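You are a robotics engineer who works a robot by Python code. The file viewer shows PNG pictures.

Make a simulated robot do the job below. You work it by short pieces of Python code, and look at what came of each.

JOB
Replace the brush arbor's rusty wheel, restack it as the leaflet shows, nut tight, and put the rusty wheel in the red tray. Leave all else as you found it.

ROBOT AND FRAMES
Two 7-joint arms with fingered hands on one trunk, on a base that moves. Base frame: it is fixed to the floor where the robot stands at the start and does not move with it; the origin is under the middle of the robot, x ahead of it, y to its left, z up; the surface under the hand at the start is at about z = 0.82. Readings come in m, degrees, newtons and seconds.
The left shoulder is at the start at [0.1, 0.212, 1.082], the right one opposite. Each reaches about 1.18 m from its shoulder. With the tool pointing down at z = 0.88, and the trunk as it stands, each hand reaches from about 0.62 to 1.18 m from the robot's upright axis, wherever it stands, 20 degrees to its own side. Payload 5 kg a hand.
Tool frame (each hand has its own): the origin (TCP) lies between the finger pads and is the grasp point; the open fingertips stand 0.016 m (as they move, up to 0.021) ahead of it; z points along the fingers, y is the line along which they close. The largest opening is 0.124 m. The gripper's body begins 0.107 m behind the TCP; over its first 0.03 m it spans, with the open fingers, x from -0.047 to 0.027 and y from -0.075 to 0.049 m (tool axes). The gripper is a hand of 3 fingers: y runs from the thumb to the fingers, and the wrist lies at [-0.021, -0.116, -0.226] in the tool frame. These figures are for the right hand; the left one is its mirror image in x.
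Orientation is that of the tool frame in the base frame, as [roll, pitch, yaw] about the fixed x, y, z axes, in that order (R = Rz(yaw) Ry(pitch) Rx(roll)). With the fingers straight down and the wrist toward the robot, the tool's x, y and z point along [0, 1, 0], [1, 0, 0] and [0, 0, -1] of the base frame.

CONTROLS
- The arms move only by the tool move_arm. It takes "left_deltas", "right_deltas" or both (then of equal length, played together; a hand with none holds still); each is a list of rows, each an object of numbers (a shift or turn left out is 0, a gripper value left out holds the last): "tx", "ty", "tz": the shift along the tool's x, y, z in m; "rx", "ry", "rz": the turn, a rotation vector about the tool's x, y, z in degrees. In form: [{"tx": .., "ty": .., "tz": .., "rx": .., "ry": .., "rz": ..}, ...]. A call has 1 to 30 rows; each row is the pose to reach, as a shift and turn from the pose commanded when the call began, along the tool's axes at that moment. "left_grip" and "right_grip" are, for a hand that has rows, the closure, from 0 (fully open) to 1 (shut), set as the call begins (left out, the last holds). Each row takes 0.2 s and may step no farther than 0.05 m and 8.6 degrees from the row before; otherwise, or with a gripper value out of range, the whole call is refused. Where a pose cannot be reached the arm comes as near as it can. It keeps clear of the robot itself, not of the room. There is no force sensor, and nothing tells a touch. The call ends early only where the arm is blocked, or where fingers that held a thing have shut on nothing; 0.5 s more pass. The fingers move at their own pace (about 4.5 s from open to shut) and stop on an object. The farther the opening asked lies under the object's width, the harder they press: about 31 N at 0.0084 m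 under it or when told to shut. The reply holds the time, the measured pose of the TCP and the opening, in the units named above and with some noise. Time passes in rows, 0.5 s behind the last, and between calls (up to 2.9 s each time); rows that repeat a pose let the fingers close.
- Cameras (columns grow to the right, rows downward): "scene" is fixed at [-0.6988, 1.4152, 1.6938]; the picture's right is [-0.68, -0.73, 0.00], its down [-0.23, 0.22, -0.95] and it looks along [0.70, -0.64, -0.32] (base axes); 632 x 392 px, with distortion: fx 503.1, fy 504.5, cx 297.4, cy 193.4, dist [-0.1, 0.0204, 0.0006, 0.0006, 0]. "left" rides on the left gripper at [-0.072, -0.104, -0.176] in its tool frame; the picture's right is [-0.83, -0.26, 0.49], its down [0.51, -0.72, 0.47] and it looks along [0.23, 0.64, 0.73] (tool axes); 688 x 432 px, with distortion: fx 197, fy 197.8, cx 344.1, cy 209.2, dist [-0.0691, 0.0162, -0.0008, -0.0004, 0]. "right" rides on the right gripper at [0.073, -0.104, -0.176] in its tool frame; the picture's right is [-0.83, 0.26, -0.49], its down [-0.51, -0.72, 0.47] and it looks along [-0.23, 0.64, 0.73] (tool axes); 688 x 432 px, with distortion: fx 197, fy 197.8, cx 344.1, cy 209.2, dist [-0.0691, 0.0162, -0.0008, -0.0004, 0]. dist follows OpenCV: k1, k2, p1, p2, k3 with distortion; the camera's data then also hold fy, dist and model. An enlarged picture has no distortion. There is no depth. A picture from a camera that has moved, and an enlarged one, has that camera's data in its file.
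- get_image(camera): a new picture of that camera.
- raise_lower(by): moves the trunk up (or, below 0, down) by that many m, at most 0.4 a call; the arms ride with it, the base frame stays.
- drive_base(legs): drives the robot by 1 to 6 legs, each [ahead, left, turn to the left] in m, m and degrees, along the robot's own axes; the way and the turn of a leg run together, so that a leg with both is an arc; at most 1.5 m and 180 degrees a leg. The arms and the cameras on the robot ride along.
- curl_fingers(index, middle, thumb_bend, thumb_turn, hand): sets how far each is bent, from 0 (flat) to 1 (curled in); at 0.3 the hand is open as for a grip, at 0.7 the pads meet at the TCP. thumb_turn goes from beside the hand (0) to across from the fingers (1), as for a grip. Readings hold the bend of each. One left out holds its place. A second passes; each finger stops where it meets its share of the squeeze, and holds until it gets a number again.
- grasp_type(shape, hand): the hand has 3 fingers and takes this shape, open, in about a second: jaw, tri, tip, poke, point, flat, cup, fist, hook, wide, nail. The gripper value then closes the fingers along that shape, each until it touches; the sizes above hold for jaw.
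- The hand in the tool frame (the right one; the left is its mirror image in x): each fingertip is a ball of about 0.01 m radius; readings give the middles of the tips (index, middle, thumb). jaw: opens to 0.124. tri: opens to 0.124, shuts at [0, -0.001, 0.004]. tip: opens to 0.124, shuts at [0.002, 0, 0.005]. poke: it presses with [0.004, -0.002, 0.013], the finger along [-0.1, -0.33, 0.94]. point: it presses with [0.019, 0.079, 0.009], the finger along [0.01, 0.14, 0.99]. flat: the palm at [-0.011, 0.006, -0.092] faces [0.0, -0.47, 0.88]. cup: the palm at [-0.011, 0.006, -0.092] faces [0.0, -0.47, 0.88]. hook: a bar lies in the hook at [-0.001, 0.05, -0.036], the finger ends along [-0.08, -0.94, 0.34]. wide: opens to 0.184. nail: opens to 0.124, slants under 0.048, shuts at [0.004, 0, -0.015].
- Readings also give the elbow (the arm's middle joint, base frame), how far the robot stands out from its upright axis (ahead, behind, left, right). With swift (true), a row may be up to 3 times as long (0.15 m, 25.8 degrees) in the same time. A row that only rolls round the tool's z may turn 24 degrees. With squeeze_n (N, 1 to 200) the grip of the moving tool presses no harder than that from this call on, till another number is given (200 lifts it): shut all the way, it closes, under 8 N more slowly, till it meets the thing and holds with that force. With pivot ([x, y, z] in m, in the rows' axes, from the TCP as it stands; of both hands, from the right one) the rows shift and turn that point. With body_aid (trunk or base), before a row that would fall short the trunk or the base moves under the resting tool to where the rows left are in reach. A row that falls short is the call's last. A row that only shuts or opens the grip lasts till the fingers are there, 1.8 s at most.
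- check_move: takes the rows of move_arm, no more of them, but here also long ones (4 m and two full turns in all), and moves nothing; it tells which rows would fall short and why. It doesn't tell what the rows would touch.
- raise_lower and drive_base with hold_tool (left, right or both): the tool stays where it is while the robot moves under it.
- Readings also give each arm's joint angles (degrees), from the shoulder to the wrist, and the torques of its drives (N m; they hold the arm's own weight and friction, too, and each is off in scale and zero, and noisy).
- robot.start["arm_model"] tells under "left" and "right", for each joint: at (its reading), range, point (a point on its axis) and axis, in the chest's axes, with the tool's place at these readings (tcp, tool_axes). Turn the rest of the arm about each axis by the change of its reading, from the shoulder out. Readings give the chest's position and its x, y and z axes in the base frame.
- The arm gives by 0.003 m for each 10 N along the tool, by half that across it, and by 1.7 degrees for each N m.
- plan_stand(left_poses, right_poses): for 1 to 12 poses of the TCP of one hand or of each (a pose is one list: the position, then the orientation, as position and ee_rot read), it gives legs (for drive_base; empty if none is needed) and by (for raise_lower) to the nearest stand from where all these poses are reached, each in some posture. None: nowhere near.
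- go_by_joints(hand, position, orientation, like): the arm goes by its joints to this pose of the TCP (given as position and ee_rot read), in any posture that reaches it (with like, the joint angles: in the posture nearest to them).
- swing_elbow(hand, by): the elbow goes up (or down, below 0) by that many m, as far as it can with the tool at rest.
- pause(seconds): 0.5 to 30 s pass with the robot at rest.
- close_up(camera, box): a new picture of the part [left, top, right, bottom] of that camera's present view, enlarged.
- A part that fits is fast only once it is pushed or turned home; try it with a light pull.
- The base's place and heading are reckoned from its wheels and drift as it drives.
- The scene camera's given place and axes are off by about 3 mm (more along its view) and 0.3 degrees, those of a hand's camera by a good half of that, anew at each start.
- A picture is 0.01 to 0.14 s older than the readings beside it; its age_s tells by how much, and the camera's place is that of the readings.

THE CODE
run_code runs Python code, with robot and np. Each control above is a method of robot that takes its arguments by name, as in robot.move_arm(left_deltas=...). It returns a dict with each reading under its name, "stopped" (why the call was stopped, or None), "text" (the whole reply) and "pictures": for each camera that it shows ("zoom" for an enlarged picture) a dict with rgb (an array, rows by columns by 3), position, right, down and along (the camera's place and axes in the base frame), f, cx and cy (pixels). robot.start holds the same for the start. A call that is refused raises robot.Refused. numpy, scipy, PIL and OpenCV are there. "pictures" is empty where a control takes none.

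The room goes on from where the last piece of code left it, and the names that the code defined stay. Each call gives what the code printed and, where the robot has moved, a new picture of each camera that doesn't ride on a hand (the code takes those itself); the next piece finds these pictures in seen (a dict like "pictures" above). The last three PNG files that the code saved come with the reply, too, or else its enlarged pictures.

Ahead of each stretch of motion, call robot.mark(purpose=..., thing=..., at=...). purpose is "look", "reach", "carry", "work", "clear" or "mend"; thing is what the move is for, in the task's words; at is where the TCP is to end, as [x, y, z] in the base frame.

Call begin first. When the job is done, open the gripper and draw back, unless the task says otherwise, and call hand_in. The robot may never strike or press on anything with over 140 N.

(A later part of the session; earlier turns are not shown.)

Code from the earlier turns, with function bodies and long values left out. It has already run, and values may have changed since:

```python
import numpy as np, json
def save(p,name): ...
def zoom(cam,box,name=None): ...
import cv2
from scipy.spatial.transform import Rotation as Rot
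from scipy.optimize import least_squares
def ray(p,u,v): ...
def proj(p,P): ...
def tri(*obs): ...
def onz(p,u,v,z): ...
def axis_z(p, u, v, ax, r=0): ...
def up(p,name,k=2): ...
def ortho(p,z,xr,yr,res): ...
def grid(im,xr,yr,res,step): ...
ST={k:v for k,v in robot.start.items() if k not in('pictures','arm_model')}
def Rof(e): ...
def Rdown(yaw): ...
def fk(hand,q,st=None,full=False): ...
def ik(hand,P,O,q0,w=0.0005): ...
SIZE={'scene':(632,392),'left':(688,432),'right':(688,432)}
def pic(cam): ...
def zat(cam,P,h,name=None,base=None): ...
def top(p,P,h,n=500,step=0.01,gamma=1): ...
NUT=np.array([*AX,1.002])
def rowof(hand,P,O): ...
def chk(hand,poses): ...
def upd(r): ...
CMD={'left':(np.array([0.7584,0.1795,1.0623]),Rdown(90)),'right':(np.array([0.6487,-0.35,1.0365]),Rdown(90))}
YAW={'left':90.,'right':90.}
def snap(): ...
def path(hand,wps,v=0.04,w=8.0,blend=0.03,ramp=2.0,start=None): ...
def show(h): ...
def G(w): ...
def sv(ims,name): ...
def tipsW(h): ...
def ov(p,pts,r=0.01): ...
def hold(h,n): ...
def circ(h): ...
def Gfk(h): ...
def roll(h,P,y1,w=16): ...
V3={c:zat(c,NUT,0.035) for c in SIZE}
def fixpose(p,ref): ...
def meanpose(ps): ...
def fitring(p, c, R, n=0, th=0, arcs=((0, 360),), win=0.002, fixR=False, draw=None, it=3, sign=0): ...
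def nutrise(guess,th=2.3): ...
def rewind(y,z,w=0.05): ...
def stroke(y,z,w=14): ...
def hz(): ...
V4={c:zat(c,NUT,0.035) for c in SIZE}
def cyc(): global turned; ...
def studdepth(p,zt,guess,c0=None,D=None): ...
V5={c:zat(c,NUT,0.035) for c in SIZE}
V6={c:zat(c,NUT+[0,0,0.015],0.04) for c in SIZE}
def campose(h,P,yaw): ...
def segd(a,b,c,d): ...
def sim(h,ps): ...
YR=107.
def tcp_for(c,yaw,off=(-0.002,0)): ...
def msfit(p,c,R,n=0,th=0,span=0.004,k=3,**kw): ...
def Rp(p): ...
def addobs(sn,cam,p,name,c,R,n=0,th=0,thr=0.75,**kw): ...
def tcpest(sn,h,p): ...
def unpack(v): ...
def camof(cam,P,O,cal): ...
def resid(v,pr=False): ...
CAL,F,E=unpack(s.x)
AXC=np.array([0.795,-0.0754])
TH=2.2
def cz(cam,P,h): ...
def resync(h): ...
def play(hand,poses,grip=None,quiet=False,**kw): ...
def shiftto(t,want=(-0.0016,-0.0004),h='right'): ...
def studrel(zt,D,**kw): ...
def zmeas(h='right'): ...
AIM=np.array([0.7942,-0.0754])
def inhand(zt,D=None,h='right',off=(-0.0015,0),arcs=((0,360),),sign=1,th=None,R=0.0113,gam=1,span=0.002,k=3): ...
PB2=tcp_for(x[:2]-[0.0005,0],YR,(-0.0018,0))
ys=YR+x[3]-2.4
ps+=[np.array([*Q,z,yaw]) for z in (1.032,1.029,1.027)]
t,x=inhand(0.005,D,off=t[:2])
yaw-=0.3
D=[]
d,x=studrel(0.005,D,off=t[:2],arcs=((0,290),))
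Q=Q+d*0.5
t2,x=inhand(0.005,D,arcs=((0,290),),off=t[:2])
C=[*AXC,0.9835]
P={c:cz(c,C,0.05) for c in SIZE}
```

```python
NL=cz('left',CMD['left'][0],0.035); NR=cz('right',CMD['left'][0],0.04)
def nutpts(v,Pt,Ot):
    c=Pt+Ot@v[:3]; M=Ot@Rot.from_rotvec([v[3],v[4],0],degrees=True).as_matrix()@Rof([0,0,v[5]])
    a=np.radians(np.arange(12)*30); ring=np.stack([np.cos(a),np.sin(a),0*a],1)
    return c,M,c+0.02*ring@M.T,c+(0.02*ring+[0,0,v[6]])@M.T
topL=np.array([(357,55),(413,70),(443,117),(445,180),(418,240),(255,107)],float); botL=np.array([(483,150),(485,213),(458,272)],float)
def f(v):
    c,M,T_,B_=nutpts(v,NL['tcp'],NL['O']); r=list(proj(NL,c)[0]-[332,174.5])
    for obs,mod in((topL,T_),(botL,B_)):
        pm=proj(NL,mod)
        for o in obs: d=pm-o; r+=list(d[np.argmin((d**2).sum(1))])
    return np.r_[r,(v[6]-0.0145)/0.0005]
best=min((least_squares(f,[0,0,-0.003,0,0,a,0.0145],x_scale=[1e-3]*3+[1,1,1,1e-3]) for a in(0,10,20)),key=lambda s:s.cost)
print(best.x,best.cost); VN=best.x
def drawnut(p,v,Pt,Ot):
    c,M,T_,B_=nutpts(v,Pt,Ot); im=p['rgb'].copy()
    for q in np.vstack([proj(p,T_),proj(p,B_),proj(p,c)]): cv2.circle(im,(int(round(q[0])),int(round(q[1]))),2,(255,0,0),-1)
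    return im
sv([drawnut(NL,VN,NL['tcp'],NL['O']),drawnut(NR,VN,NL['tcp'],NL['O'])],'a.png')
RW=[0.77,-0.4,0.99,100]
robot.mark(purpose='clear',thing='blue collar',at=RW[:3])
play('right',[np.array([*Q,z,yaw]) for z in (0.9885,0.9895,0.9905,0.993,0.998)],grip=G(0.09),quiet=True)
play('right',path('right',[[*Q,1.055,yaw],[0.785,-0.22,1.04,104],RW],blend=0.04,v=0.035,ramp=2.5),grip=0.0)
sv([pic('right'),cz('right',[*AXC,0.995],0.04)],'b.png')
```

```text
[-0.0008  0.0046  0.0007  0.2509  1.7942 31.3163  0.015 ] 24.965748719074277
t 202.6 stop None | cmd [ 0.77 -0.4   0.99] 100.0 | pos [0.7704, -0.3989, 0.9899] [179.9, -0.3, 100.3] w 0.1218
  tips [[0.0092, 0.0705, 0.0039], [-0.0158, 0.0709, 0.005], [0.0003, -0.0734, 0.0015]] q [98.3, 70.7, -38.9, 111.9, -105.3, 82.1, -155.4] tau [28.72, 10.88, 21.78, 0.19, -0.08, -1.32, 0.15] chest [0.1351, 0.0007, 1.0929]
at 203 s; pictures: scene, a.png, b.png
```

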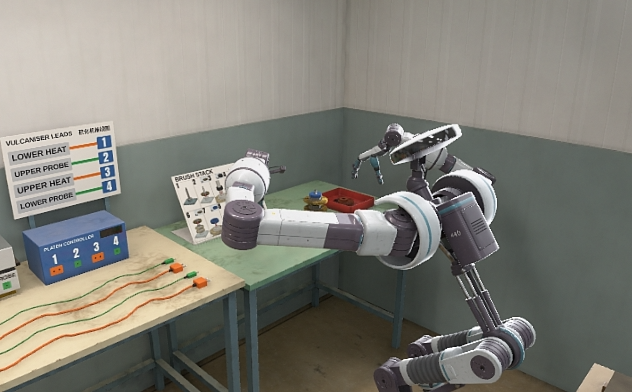

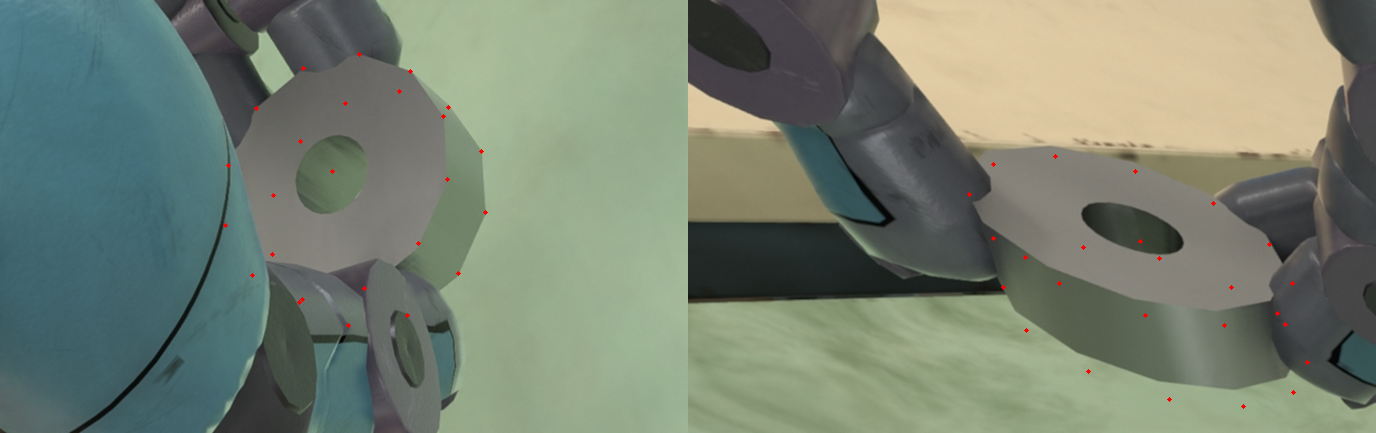

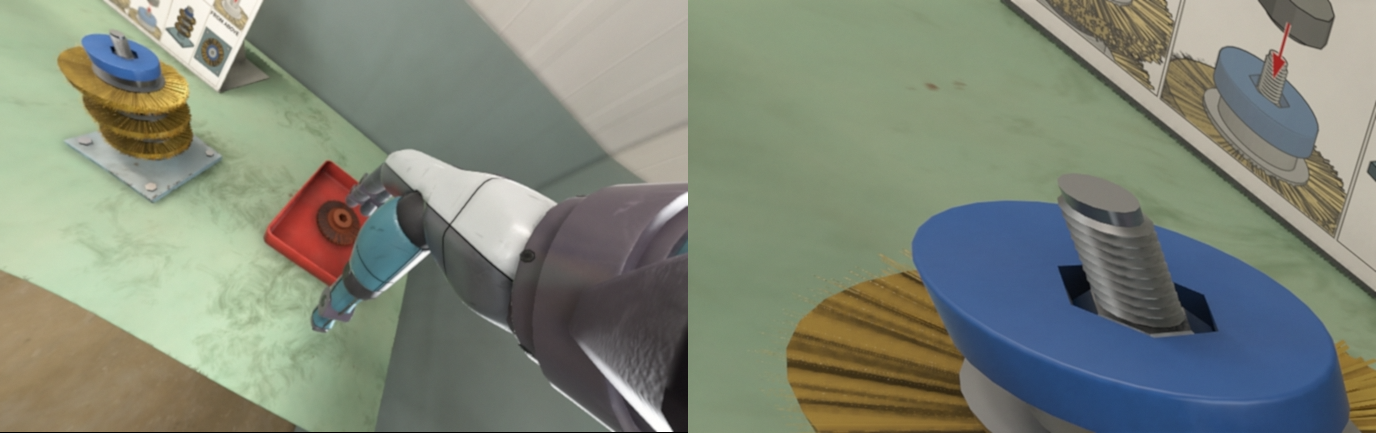

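```python
topR=np.array([(1051,146),(1214,310),(1137,299),(1051,268),(988,225)],float)-[688,0]
botR=np.array([(1286,376),(1234,389),(1159,381),(1078,353),(1014,309)],float)-[688,0]
def f(v):
    r=[]
    for p,tp,bt,cc,off in((NL,topL,botL,[332,174.5],np.zeros(3)),(NR,topR,botR,[444.5,228],v[7:10])):
        c,M,T_,B_=nutpts(v,NL['tcp']+off,NL['O']); r+=list(proj(p,c)[0]-cc)
        for obs,mod in((tp,T_),(bt,B_)):
            pm=proj(p,mod)
            for o in obs: d=pm-o; r+=list(d[np.argmin((d**2).sum(1))])
    return np.r_[np.array(r)/1.5,(v[6]-0.0148)/0.0005,v[7:10]/0.001]
s=least_squares(f,np.r_[-0.002,0.003,-0.002,0,0,31,0.015,0,0,0],x_scale=[1e-3]*3+[1,1,1]+[1e-3]*4); print(s.x,s.cost,np.sqrt(np.diag(np.linalg.inv(s.jac.T@s.jac)))); VN=s.x
sv([drawnut(NL,VN,NL['tcp'],NL['O']),drawnut(NR,VN,NL['tcp']+VN[7:],NL['O'])],'a.png')
def boretool(p,Pt=None,Ot=None,zt=-0.003):
    # ray to the bore's top, cut with the plane tool z=zt
    q=dict(p); c,Rc=camof('left',np.zeros(3),Rdown(90),CAL); q.update(position=c,right=Rc[:,0],down=Rc[:,1],along=Rc[:,2])
    x,i=msfit(q,[0,0,-zt],0.0063,span=0.004,k=5,win=0.0015); return (Rdown(90).T@np.array([x[0],x[1],-zt])*1000).round(2),round(x[2]*1000,2),i
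for n,p in (('V3',V3['left']),('V4',V4['left']),('V5',V5['left']),('V6',V6['left']),('NL',NL),('now',zat('left',CMD['left'][0],0.035))): print(n,boretool(p))
print(circ('left'),ST['left_fingertips'])
```

```text
[-0.0012  0.0038 -0.0002  0.5041  0.8063 31.6545  0.0141  0.0011  0.0015  0.0001] 26.25150288697322 [0.0002 0.0004 0.0007 0.2967 0.3302 0.2155 0.0001 0.0004 0.0007 0.0007]
V3 (array([-0.21,  0.02, -3.  ]), np.float64(6.29), np.float64(1.0))
V4 (array([-0.4 , -0.43, -3.  ]), np.float64(6.23), np.float64(0.97))
V5 (array([-0.86,  0.81, -3.  ]), np.float64(6.31), np.float64(1.0))
V6 (array([-0.9 ,  0.64, -3.  ]), np.float64(6.3), np.float64(1.0))
NL (array([-2.03,  2.06, -3.  ]), np.float64(6.29), np.float64(0.99))
now (array([-2.  ,  2.07, -3.  ]), np.float64(6.28), np.float64(0.98))
(array([-0.0002,  0.0011]), np.float64(0.02542053405176498)) [[-0.008, 0.0253, 0.0055], [0.015, 0.0215, 0.0042], [0.0005, -0.0243, 0.0029]]
at 203 s; pictures: a.png
```

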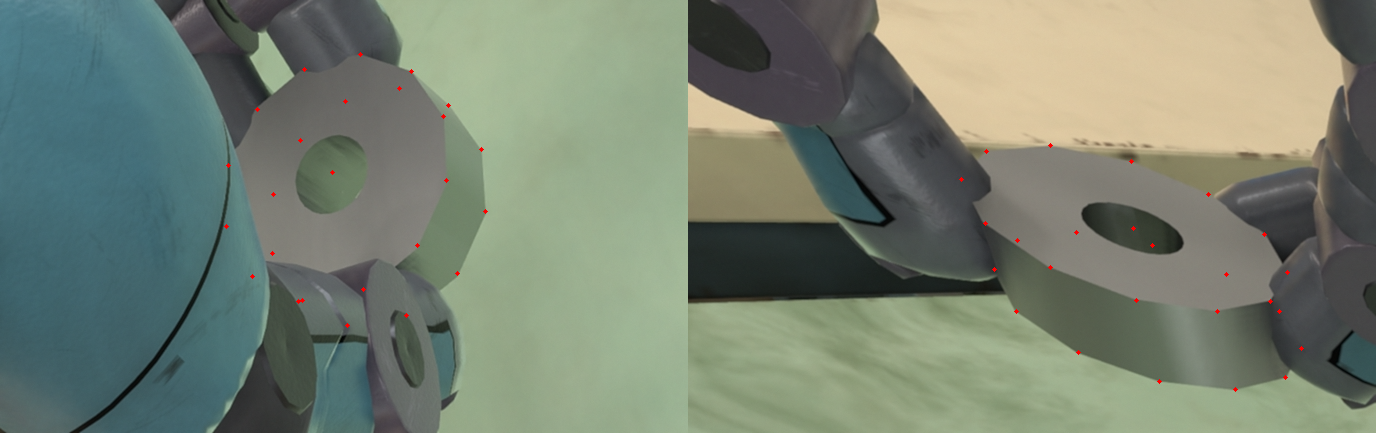

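```python
STUD=np.array([*AXC,1.0017])
pr=cz('right',STUD,0.04); D=[]
sR=msfit(pr,STUD,0.005,span=0.002,win=0.0012,draw=D); cR=msfit(pr,[*AXC,0.9835],0.0113,6,TH,span=0.002,sign=1,draw=D); print(sR,cR)
pS=cz('scene',STUD,0.04)
RP2={k:pr[k] for k in('position','right','down','along')}
QN=np.array([0.7926,-0.0763])
robot.mark(purpose='carry',thing='nut',at=[*QN,1.007])
ps=path('left',[[0.797,0.08,1.05,100],[*QN,1.052,134],[*QN,1.032,134]],blend=0.04,v=0.032,ramp=2.5)
ps+=[np.array([*QN,z,134]) for z in (1.026,1.022,1.0198,1.019)]
play('left',ps); print('fk',Gfk('left'),ST['left_elbow'])
P={c:cz(c,STUD,0.04) for c in SIZE}
def axl(p):
    im=p['rgb'].copy(); a=proj(p,[[*AXC,0.975],[*AXC,1.035]]).round().astype(int); cv2.line(im,tuple(a[0].tolist()),tuple(a[1].tolist()),(255,0,0),1); return im
sv([axl(fixpose(P['right'],RP2)),axl(P['scene'])],'a.png'); sv([axl(pr),axl(pS)],'b.png'); sv([axl(P['left'])]+D,'c.png')
print(boretool(zat('left',CMD['left'][0],0.035)))
```

```text
(array([ 0.7954, -0.0757,  0.005 ,  0.    ]), np.float64(0.97)) (array([ 0.796 , -0.0753,  0.0113,  2.9688]), np.float64(0.83))
t 206.4 stop None | cmd [ 0.7926 -0.0763  1.019 ] 134.0 | pos [0.7926, -0.0772, 1.0219] [-179.8, 0.2, 133.9] w 0.0271
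  tips [[-0.008, 0.0253, 0.0055], [0.015, 0.0215, 0.0042], [-0.001, -0.024, 0.0026]] q [149.2, 13.4, -96.9, 95.8, 80.6, -106.8, 120.4] tau [44.21, 6.07, 15.76, -7.49, -1.52, -0.45, 0.08] chest [0.1353, 0.0005, 1.0925]
fk [ 0.7948 -0.0764  1.0217] [0.5871, 0.2858, 1.2604]
(array([-2.08,  2.03, -3.  ]), np.float64(6.25), np.float64(1.0))
at 206 s; pictures: scene, a.png, b.png, c.png
```

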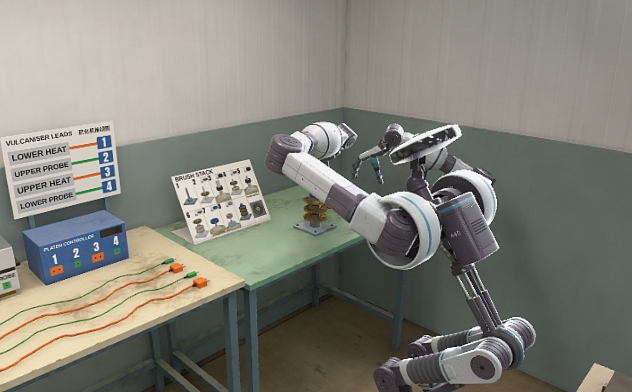

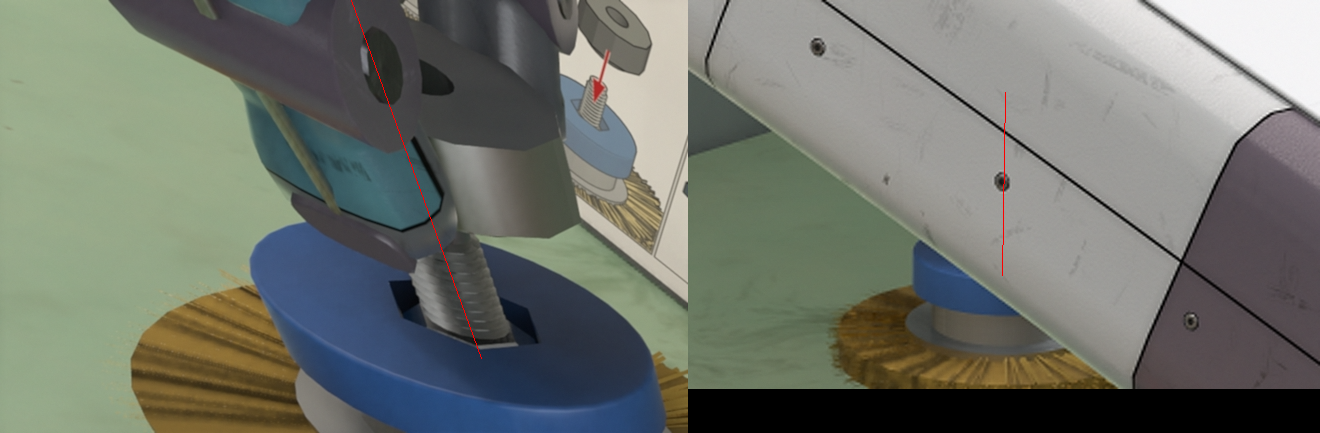

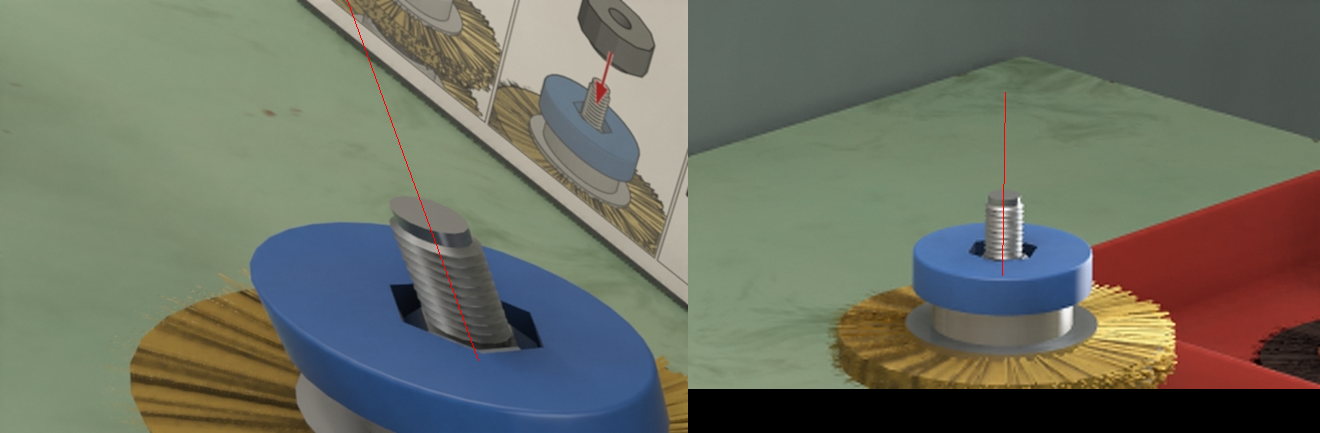

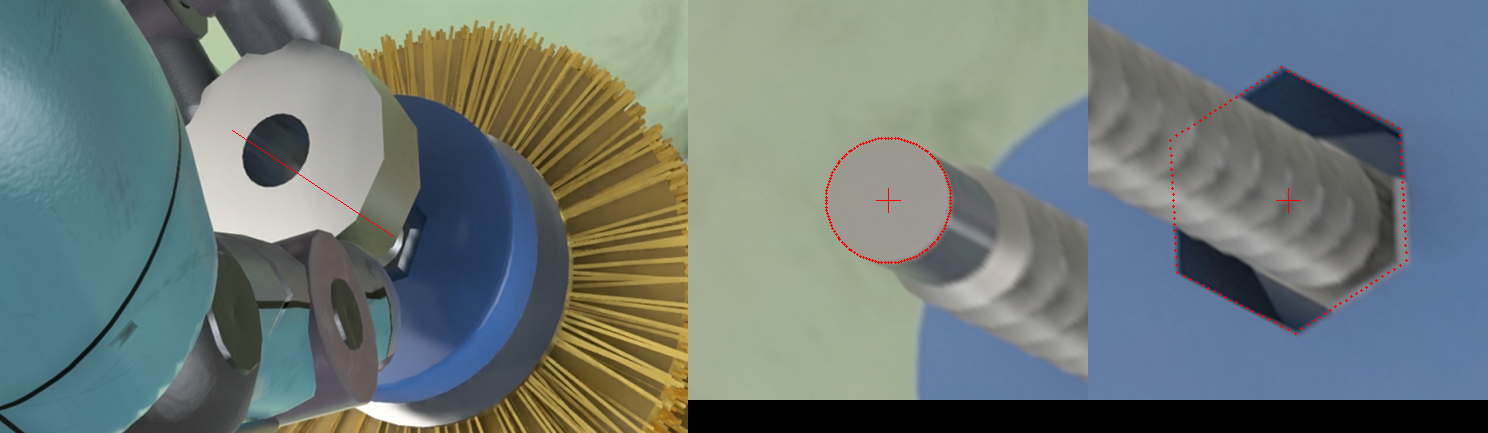

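```python
def nutrel(zn,th,D):
    pl=cz('left',[*AXC,1.0],0.04); prr=fixpose(cz('right',[*AXC,1.0],0.04),RP2)
    cl,i1=msfit(pl,[*AXC,0.9825],0.028,span=0.002,win=0.0012,arcs=((-160,-20),),draw=D)
    fl,i5=msfit(pl,[*AXC,0.9595],0.030,span=0.002,win=0.0012,arcs=((-160,-50),))
    bl,i6=msfit(pl,[*AXC,0.9725],0.028,span=0.002,win=0.0012,arcs=((-170,-30),))
    cr,i2=fitring(prr,[*cR[0][:2],0.9835],0.0113,6,cR[0][3],sign=1,fixR=True,win=0.001,draw=D)
    nl,i3=msfit(pl,[*AXC,zn],0.0063,span=0.004,k=5,win=0.0015,draw=D)
    nr,i4=msfit(prr,[*AXC,zn],0.02,12,th,span=0.004,k=5,win=0.0015,arcs=((-130,20),),draw=D)
    print('colL',cl[:3],i1,'flange',fl[:3],i5,'bottom',bl[:3],i6,'\ncolR',cr,i2,'\nnutL',nl[:3],i3,'nutR',nr,i4)
    return pl,prr,cl,cr,nl,nr
D=[]; pl,prr,cl,cr,nl,nr=nutrel(1.023,134-31.6,D); sv(D,'a.png')
sv([top(pl,[*AXC,0.9835],0.035,700),top(prr,[*AXC,1.023],0.035,700,gamma=0.6)],'b.png')
```

```text
colL [ 0.7939 -0.0754  0.0274] 0.81 flange [ 0.7932 -0.0758  0.0298] 0.98 bottom [ 0.7932 -0.0764  0.0276] 0.99 
colR [ 0.7957 -0.0746  0.0113  2.8037] 0.52 
nutL [ 0.7962 -0.076   0.0063] 1.0 nutR [  0.7997  -0.074    0.0199 101.8131] 0.93
at 206 s; pictures: a.png, b.png
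```

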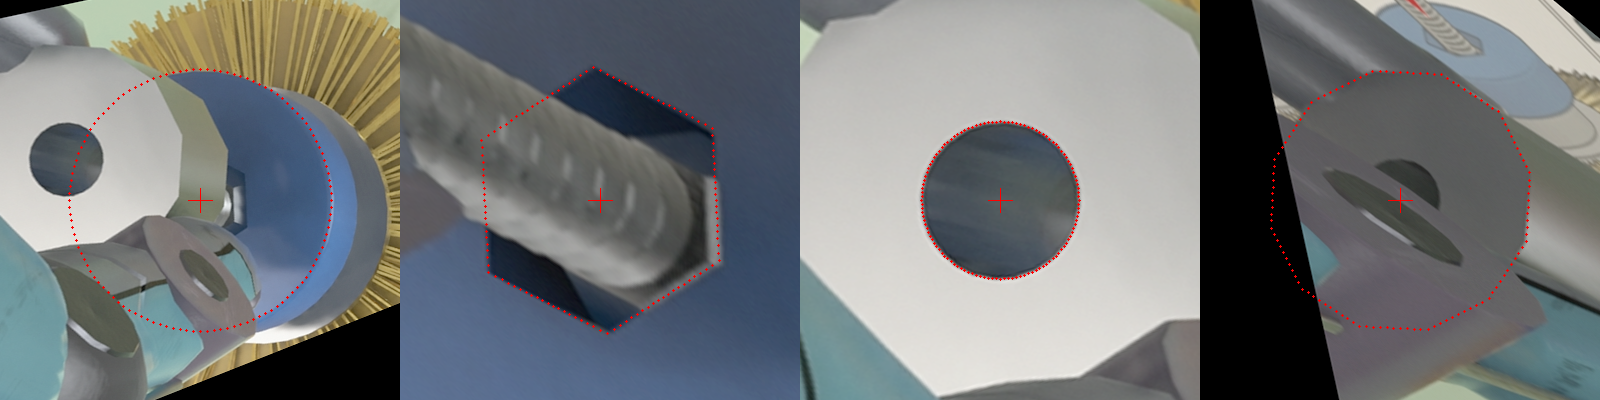

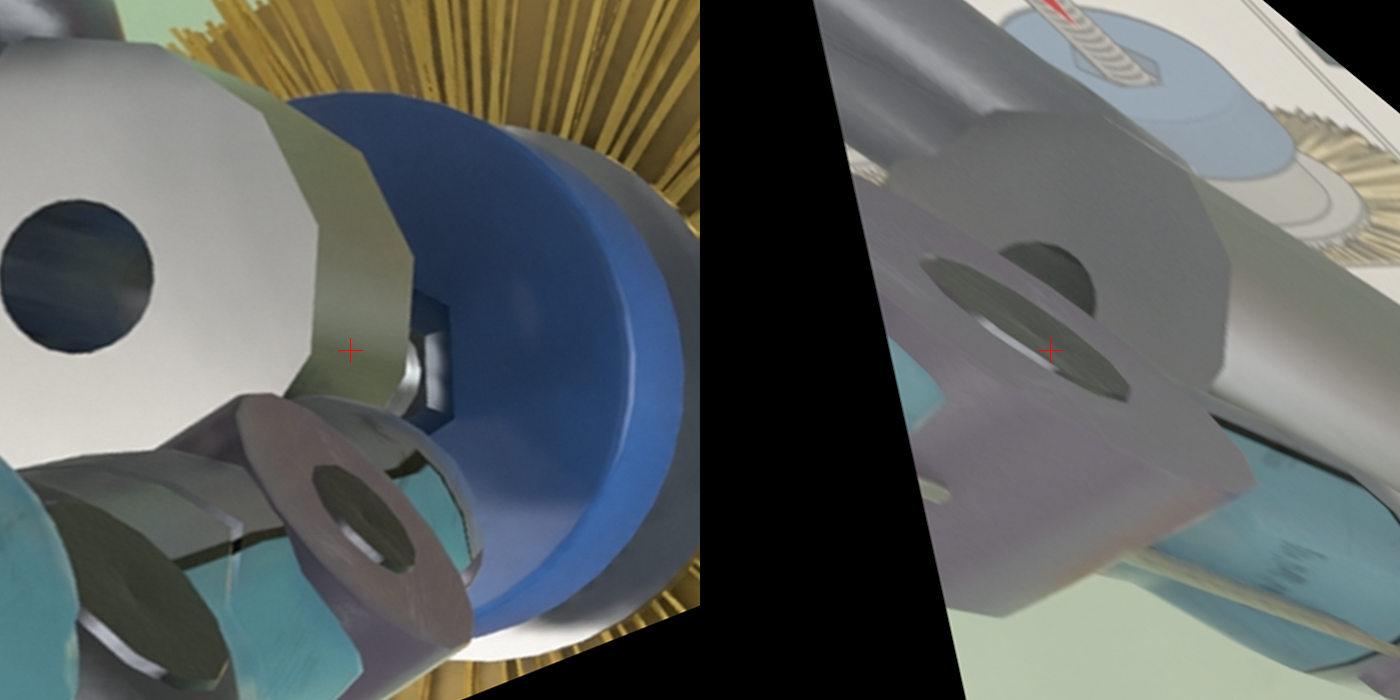

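```python
def solve_rel(zn,pl,prr,cl,cr,nl,nr):
    fl,_=msfit(pl,[*AXC,0.9725],0.028,span=0.002,win=0.0012,arcs=((-170,-30),))
    oL=nl[:2]-(fl[:2]+[-0.0003,0.0004]); oR=nr[:2]-(cr[:2]+sR[0][:2]-cR[0][:2])
    kL=(AXC-pl['position'][:2])/(pl['position'][2]-zn); kR_=(AXC-prr['position'][:2])/(prr['position'][2]-zn)
    M=np.array([[1,0,kL[0]],[0,1,kL[1]],[1,0,kR_[0]],[0,1,kR_[1]]]); v,res,_,_=np.linalg.lstsq(M,np.r_[oL,oR],rcond=None)
    print('nut-stud mm',v[:2]*1000,'nut top z',zn+v[2],'res',np.sqrt(res)*1000); return v[:2],zn+v[2]
d,zn=solve_rel(1.023,pl,prr,cl,cr,nl,nr)
QN=QN-d*0.9
play('left',[np.array([*(QN+d*0.3),1.017,134]),np.array([*QN,1.015,134]),np.array([*QN,1.0135,134])]); print('fk',Gfk('left'))
D=[]; o=nutrel(1.018,102,D); d,zn=solve_rel(1.018,*o); sv(D,'a.png'); sv([axl(o[0]),axl(o[1])],'b.png')
```

```text
nut-stud mm [ 3.2911 -0.9319] nut top z 1.0240976060599662 res [0.3352]
t 207.5 stop None | cmd [ 0.7896 -0.0755  1.0135] 134.0 | pos [0.7897, -0.0766, 1.0172] [-179.8, 0.2, 133.9] w 0.0271
  tips [[-0.008, 0.0253, 0.0055], [0.015, 0.0215, 0.0042], [-0.001, -0.024, 0.0026]] q [148.8, 13.6, -96.9, 96.6, 80.4, -106.8, 121.1] tau [41.96, 4.66, 15.73, -7.91, -1.28, -0.56, -0.09] chest [0.1352, 0.0007, 1.0925]
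fk [ 0.7914 -0.0757  1.0161]
colL [ 0.7938 -0.0746  0.0279] 0.87 flange [ 0.7934 -0.0754  0.0299] 0.96 bottom [ 0.7933 -0.0761  0.0276] 0.99 
colR [ 0.796  -0.0743  0.0113  0.712 ] 0.52 
nutL [ 0.793  -0.0756  0.0063] 1.0 nutR [  0.7959  -0.0749   0.0198 101.869 ] 0.97
nut-stud mm [ 0.2327 -0.1434] nut top z 1.0181069068316582 res [0.4245]
at 207 s; pictures: scene, a.png, b.png
```

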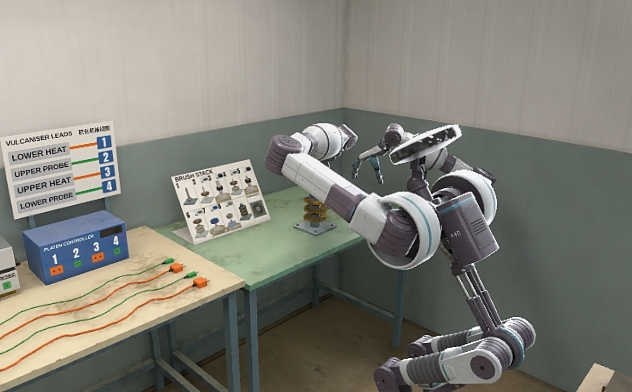

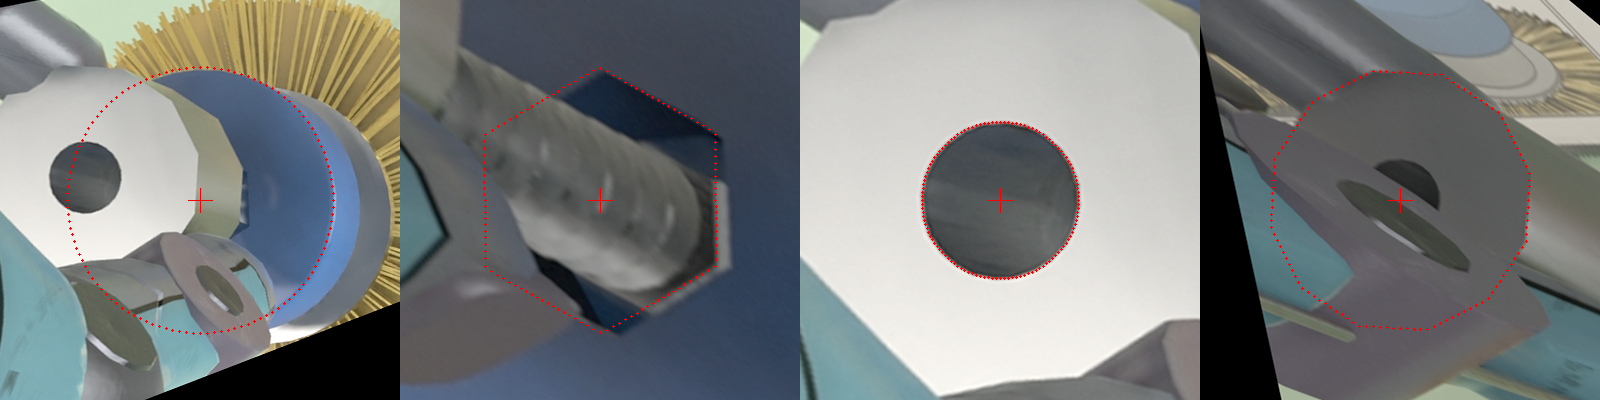

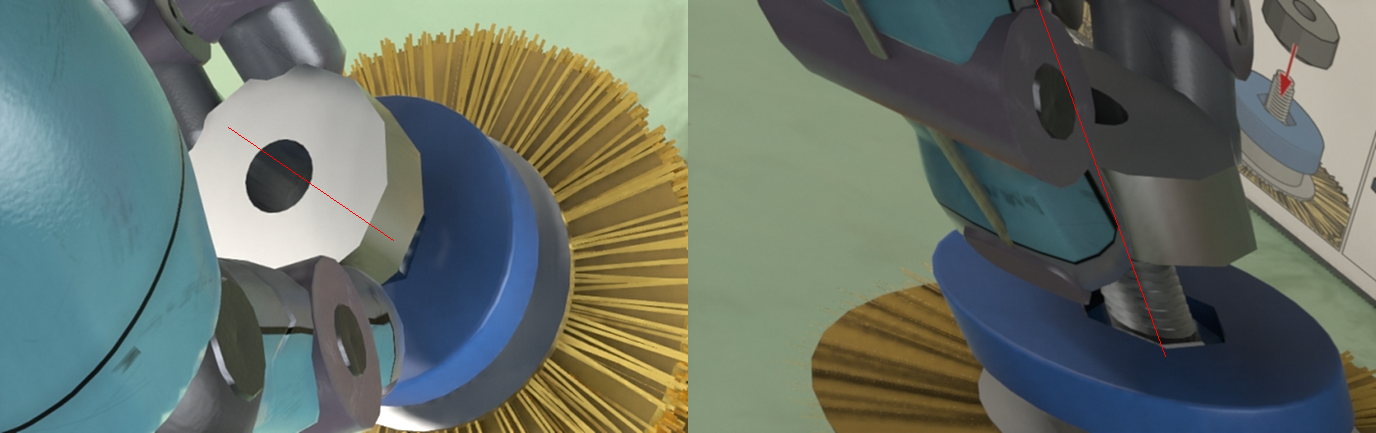

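```python
QN=QN-[0.0003,0]
play('left',[np.array([*QN,z,134]) for z in (1.0115,1.0095,1.0075,1.0055,1.004)]); print('fk',Gfk('left'))
def depth(g,name='a.png'):
    D=[]; p=zat('left',NUT+[0,0,g],0.035); d=studdepth(p,1.0014+g,g,[0.795,-0.075],D)
    sv(D+[p],name); sv([cz('right',NUT,0.04),cz('scene',NUT,0.04)],'b.png'); return d
dd=depth(0.0078); print(boretool(zat('left',CMD['left'][0],0.035)))
```

```text
t 208.7 stop None | cmd [ 0.7893 -0.0755  1.004 ] 134.0 | pos [0.791, -0.0767, 1.0067] [-179.9, 0.2, 133.9] w 0.0272
  tips [[-0.008, 0.0253, 0.0055], [0.015, 0.0215, 0.0042], [-0.001, -0.024, 0.0026]] q [148.2, 13.7, -97.2, 97.0, 79.8, -106.5, 121.6] tau [42.99, 5.51, 17.43, -7.25, -1.27, -0.52, 0.12] chest [0.1354, 0.0007, 1.0925]
fk [ 0.7922 -0.075   1.0073]
bore [ 0.7947 -0.0739  0.0064] 1.0 stud depth mm 7.68 1.0
(array([-1.93,  2.06, -3.  ]), np.float64(6.26), np.float64(1.0))
at 209 s; pictures: scene, a.png, b.png
```

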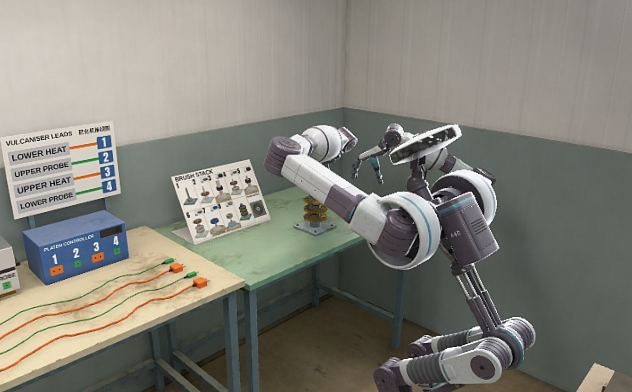

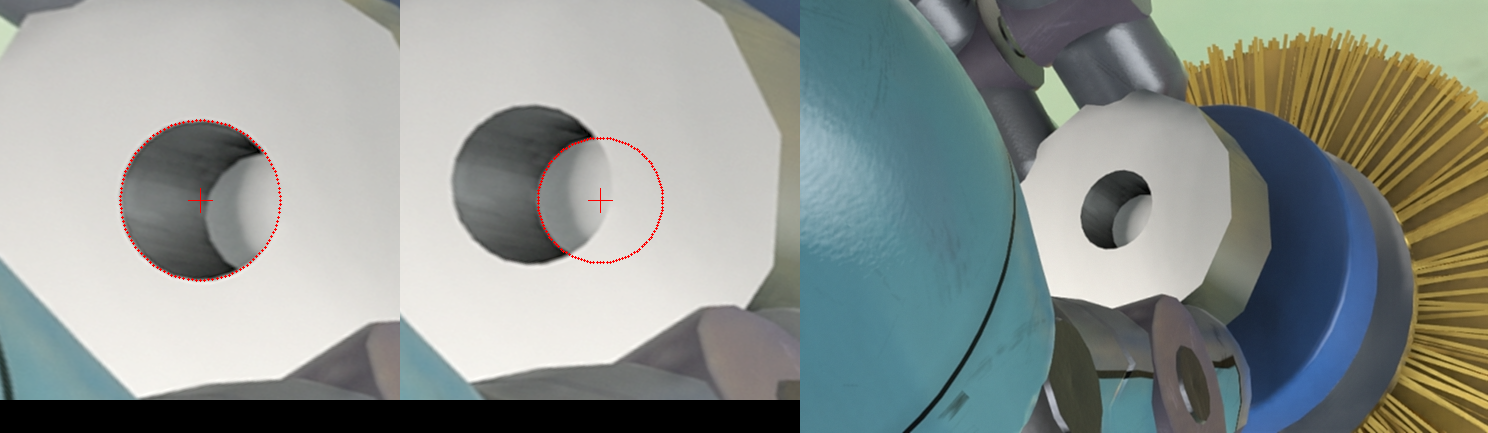

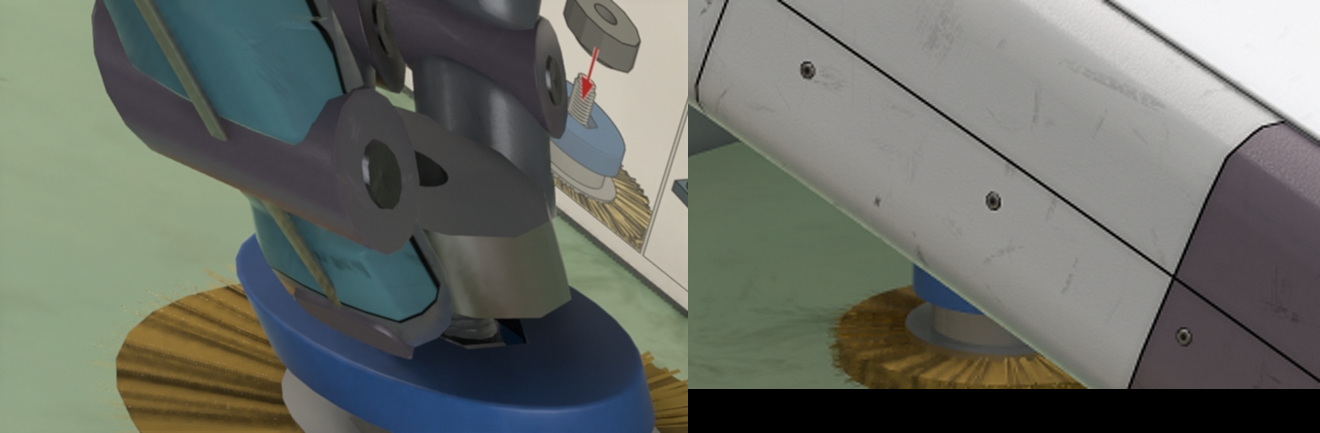

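```python
CMD['left']=(CMD['left'][0]+[0.002,-0.0008,0.0024],CMD['left'][1])
offN=np.array([-0.0019,0.0026]); A2=CMD['left'][0][:2]+(Rdown(134)@np.r_[offN,0])[:2]; print(A2)
z0=CMD['left'][0][2]
robot.mark(purpose='work',thing='nut (screw on)',at=[*A2,1.0])
ys_=[p[3] for p in path('left',[[*CMD['left'][0],-76]],w=8.3,ramp=1.6)]
ps=[np.array([*tcp_for(A2,y,offN),z0-0.0012*min(1,(i+1)/2)-(134-y)/360*0.00175,y]) for i,y in enumerate(ys_)]
play('left',ps); print(circ('left'),'fk',Gfk('left'))
def nutR(g,th,arcs=((-200,20),),name='b.png'):
    p=fixpose(cz('right',[*AXC,0.995],0.04),RP2); D=[]
    c,i=msfit(p,[*AXC,0.9725],0.028,span=0.002,win=0.0015,arcs=((-190,-40),),draw=D)
    best=None
    for a in (0,10,20):
        n_,j=msfit(p,[*AXC,1.0017+g],0.02,12,th+a,span=0.002,win=0.0015,arcs=arcs)
        if best is None or j>best[1]: best=(n_,j)
    n_,j=fitring(p,[*best[0][:2],1.0017+g],0.02,12,best[0][3],win=0.0006,arcs=arcs,fixR=True,draw=D)
    print('collar',c[:3],i,'nut',n_,j); sv(D+[p],name)
nutR(0.0067,102-210)
sv([cz('scene',NUT,0.04)],'a.png')
```

```text
[ 0.7945 -0.0758]
t 214.4 stop None | cmd [ 0.7975 -0.077   1.0042] -76.0 | pos [0.7948, -0.0779, 1.0055] [179.8, -0.6, -76.3] w 0.0278
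  tips [[-0.008, 0.0253, 0.0055], [0.0164, 0.021, 0.0042], [-0.0003, -0.0234, 0.0034]] q [134.2, 9.5, -84.0, 61.6, 130.3, -111.7, -103.3] tau [48.96, 3.1, 13.32, -1.97, 0.87, 0.07, -0.12] chest [0.1345, -0.0002, 1.0959]
(array([0.0004, 0.0017]), np.float64(0.025081950757951586)) fk [ 0.7968 -0.0775  1.0077]
collar [ 0.7954 -0.0761  0.0278] 0.79 nut [   0.7963   -0.0744    0.02   -108.2895] 0.69
at 214 s; pictures: scene, b.png, a.png
```

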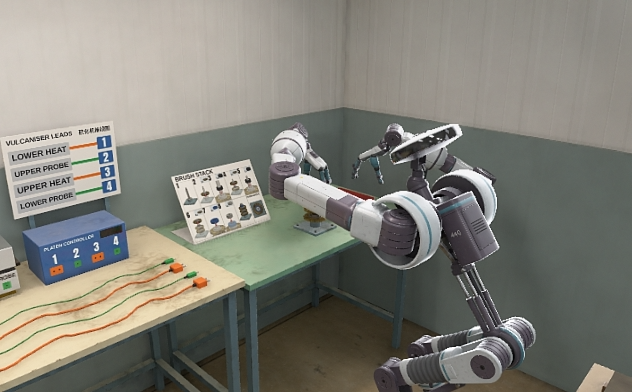

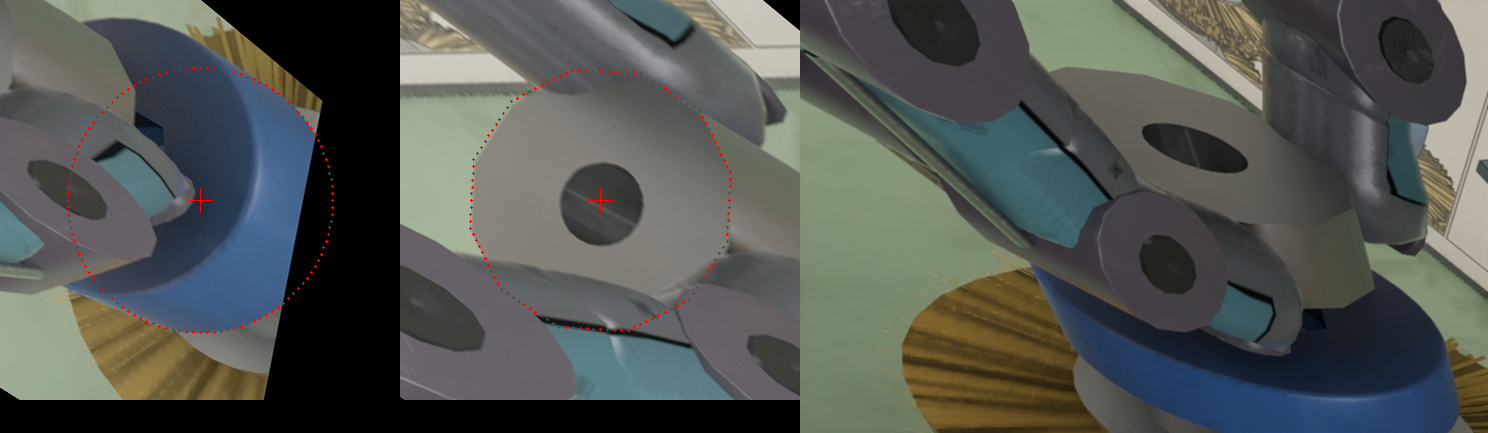

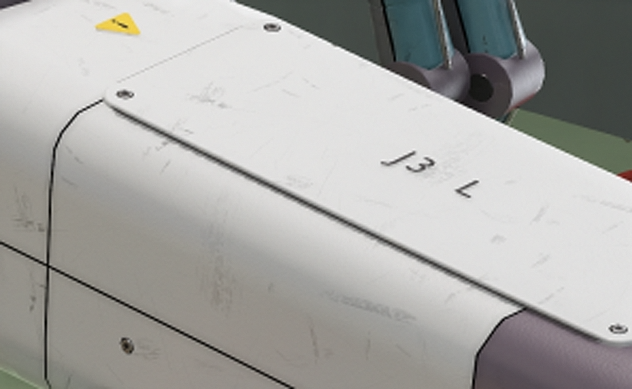

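```python
A=np.array([0.7947,-0.0761])
def zfor(dep): return 0.9995+dep-0.00062
robot.mark(purpose='work',thing='nut (screw on)',at=[*A,1.0])
rewind(140,zfor(0.0067)); show('left')
dd=depth(0.0067)
def nutang(g):
    p=cz('left',NUT+[0,0,g],0.03); best=None
    for a in (0,10,20):
        n_,j=msfit(p,[*AXC,1.0017+g],0.02,12,a,span=0.002,win=0.0015,arcs=((-130,60),))
        if best is None or j>best[1]: best=(n_,j)
    print('nut',best[0][:3],'angle',round(best[0][3]%30,1),best[1],'in tool',(p['O'].T@(np.r_[best[0][:2],1.0017+g]-p['tcp'])*1000)); return best[0][3]%30
an=nutang(dd)
```

```text
t 219.0 stop None | cmd [ 0.7947 -0.0761  1.0056] 140.0 | pos [0.7932, -0.0763, 1.0061] [-179.6, 0.2, 140.2] w 0.0489
  tips [[-0.0082, 0.0342, 0.005], [0.0156, 0.0353, 0.0048], [-0.0005, -0.0357, 0.0041]] q [153.6, 11.3, -104.4, 94.6, 87.3, -102.8, 127.1] tau [43.83, 4.63, 15.3, -8.61, -1.44, -0.86, 0.08] chest [0.1336, 0.0002, 1.0928]
bore [ 0.7947 -0.0746  0.0064] 1.0 stud depth mm 6.68 1.0
nut [ 0.7949 -0.0761  0.02  ] angle 11.3 0.99 in tool [-0.8976  0.398  -2.3621]
at 219 s; pictures: scene, a.png, b.png
```

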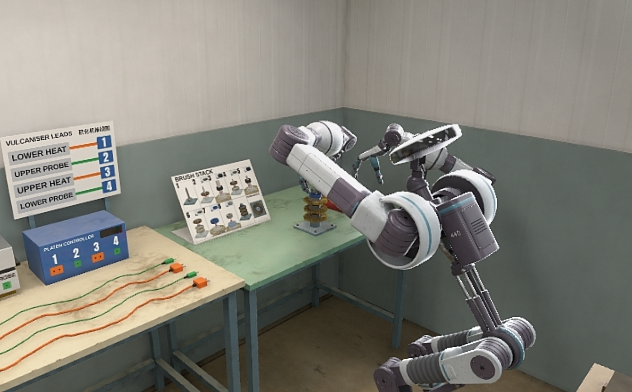

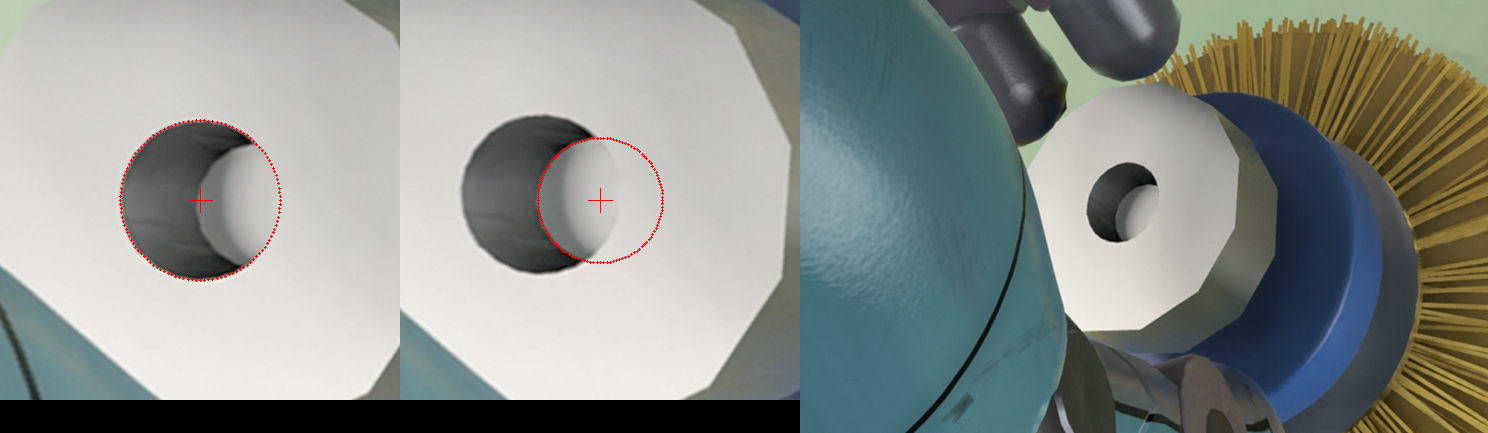

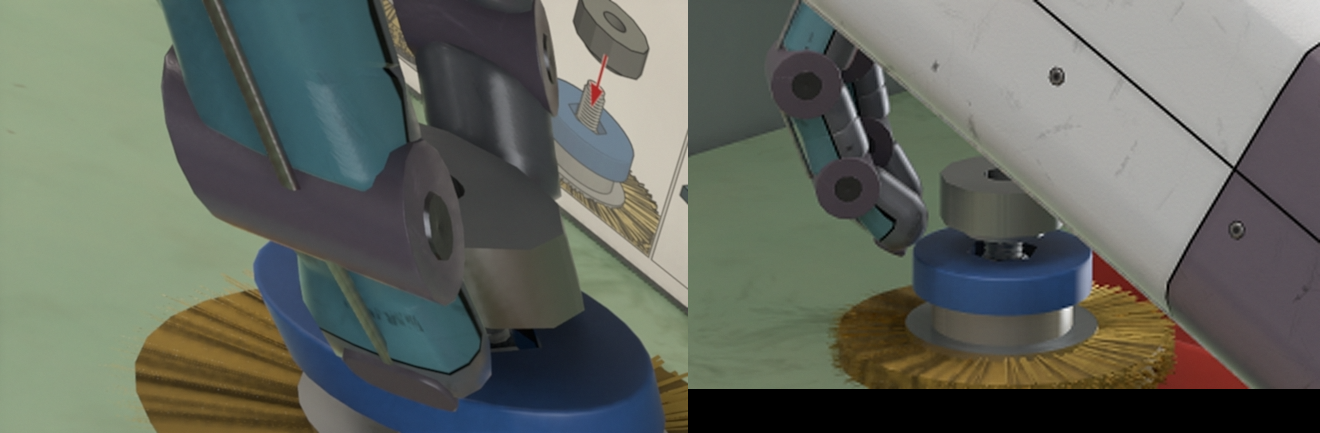

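```python
def down_cyc(dep,y1=-70,y0=140,w=18):
    robot.mark(purpose='work',thing='nut (screw on)',at=[*A,zfor(dep)-0.001])
    ex=dep-(YAW['left']-y1)/360*0.00175
    ps=hold('left',1)+roll('left',[*A,zfor(ex)],y1,w=w); play('left',ps,grip=1.0,squeeze_n=200); print(circ('left'))
    rewind(y0,zfor(ex))
    d=depth(max(ex,0.0006)); nutang(d); print('expected',round(ex*1000,2)); return d,d-ex
for i in range(5):
    dd,e=down_cyc(dd)
    if abs(e)>0.0003: break
```

```text
t 223.5 stop None | cmd [ 0.7947 -0.0761  1.0045] -70.0 | pos [0.7959, -0.077, 1.0053] [179.9, -0.9, -69.6] w 0.0253
  tips [[-0.009, 0.0249, 0.0051], [0.0157, 0.0187, 0.0037], [0.0007, -0.0252, 0.0035]] q [132.6, 11.3, -81.0, 64.0, 128.9, -108.7, -96.4] tau [46.89, 0.88, 14.39, 0.21, 1.73, -1.13, 0.25] chest [0.1339, -0.0003, 1.0933]
(array([-0.0021,  0.0003]), np.float64(0.025604009540460167))
bore [ 0.7945 -0.074   0.0064] 0.98 stud depth mm 5.69 1.0
nut [ 0.7946 -0.0754  0.0201] angle 9.6 0.98 in tool [-0.71    0.4143 -2.2447]
expected 5.66
t 232.7 stop None | cmd [ 0.7947 -0.0761  1.0036] -70.0 | pos [0.7954, -0.0771, 1.0036] [179.8, -0.8, -70.0] w 0.0296
  tips [[-0.0096, 0.0259, 0.0036], [0.0145, 0.0205, 0.0038], [-0.0019, -0.0255, 0.0031]] q [132.5, 11.3, -80.8, 64.0, 128.9, -108.9, -96.6] tau [49.06, 1.7, 15.26, 0.33, 2.26, -1.07, 0.19] chest [0.1346, 0.0002, 1.0933]
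(array([-0.0026,  0.0007]), np.float64(0.026181527710488237))
bore [ 0.7947 -0.0751  0.0064] 1.0 stud depth mm 4.67 1.0
nut [ 0.7941 -0.0756  0.0201] angle 8.3 0.99 in tool [ 0.4446 -0.1796 -2.5922]
expected 4.67
t 242.2 stop None | cmd [ 0.7947 -0.0761  1.0025] -70.0 | pos [0.7927, -0.0757, 1.0034] [179.6, -0.8, -69.9] w 0.0266
  tips [[-0.0077, 0.0233, 0.0053], [0.0158, 0.0207, 0.0044], [0.0002, -0.0271, 0.0026]] q [132.8, 11.5, -81.9, 64.1, 129.7, -108.4, -96.9] tau [48.76, -0.13, 15.47, 1.07, 1.56, -0.85, 0.08] chest [0.1339, 0.0003, 1.0944]
(array([ 0.0015, -0.0011]), np.float64(0.026054693795052253))
bore [ 0.795  -0.0753  0.0063] 0.93 stud depth mm 3.74 1.0
nut [ 0.7942 -0.0753  0.0201] angle 11.4 0.99 in tool [-0.0859  0.7646 -2.2811]
expected 3.65
t 251.3 stop None | cmd [ 0.7947 -0.0761  1.0016] -70.0 | pos [0.7949, -0.0762, 1.0015] [179.6, -0.7, -69.8] w 0.0277
  tips [[-0.0093, 0.0248, 0.0051], [0.0153, 0.0208, 0.0038], [-0.0003, -0.026, 0.0028]] q [132.7, 11.4, -82.2, 64.0, 129.7, -108.2, -97.1] tau [47.82, 0.44, 13.52, -1.57, 2.09, -1.11, 0.23] chest [0.1338, 0.0011, 1.0951]
(array([-0.0007,  0.0001]), np.float64(0.026131648349203597))
bore [ 0.7959 -0.074   0.0064] 1.0 stud depth mm 2.59 1.0
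nut [ 0.7951 -0.0745  0.0201] angle 9.7 0.95 in tool [ 0.4899  1.7988 -2.3736]
expected 2.72
t 260.4 stop None | cmd [ 0.7947 -0.0761  1.0004] -70.0 | pos [0.7954, -0.0746, 1.0006] [179.9, -0.5, -69.6] w 0.0277
  tips [[-0.009, 0.0237, 0.0048], [0.0161, 0.0238, 0.0032], [-0.001, -0.0255, 0.0037]] q [133.0, 11.6, -81.7, 64.4, 129.3, -108.5, -96.2] tau [51.17, -1.21, 14.92, 0.72, 1.8, -0.44, -0.05] chest [0.1352, -0.0006, 1.0911]
(array([0.0036, 0.0005]), np.float64(0.02641646368124184))
bore [ 0.7956 -0.0743  0.0064] 1.0 stud depth mm 1.38 1.0
nut [ 0.7944 -0.0748  0.0201] angle 10.7 0.99 in tool [ 0.9645  0.3387 -1.6243]
expected 1.57
at 265 s; pictures: scene, a.png, b.png
```

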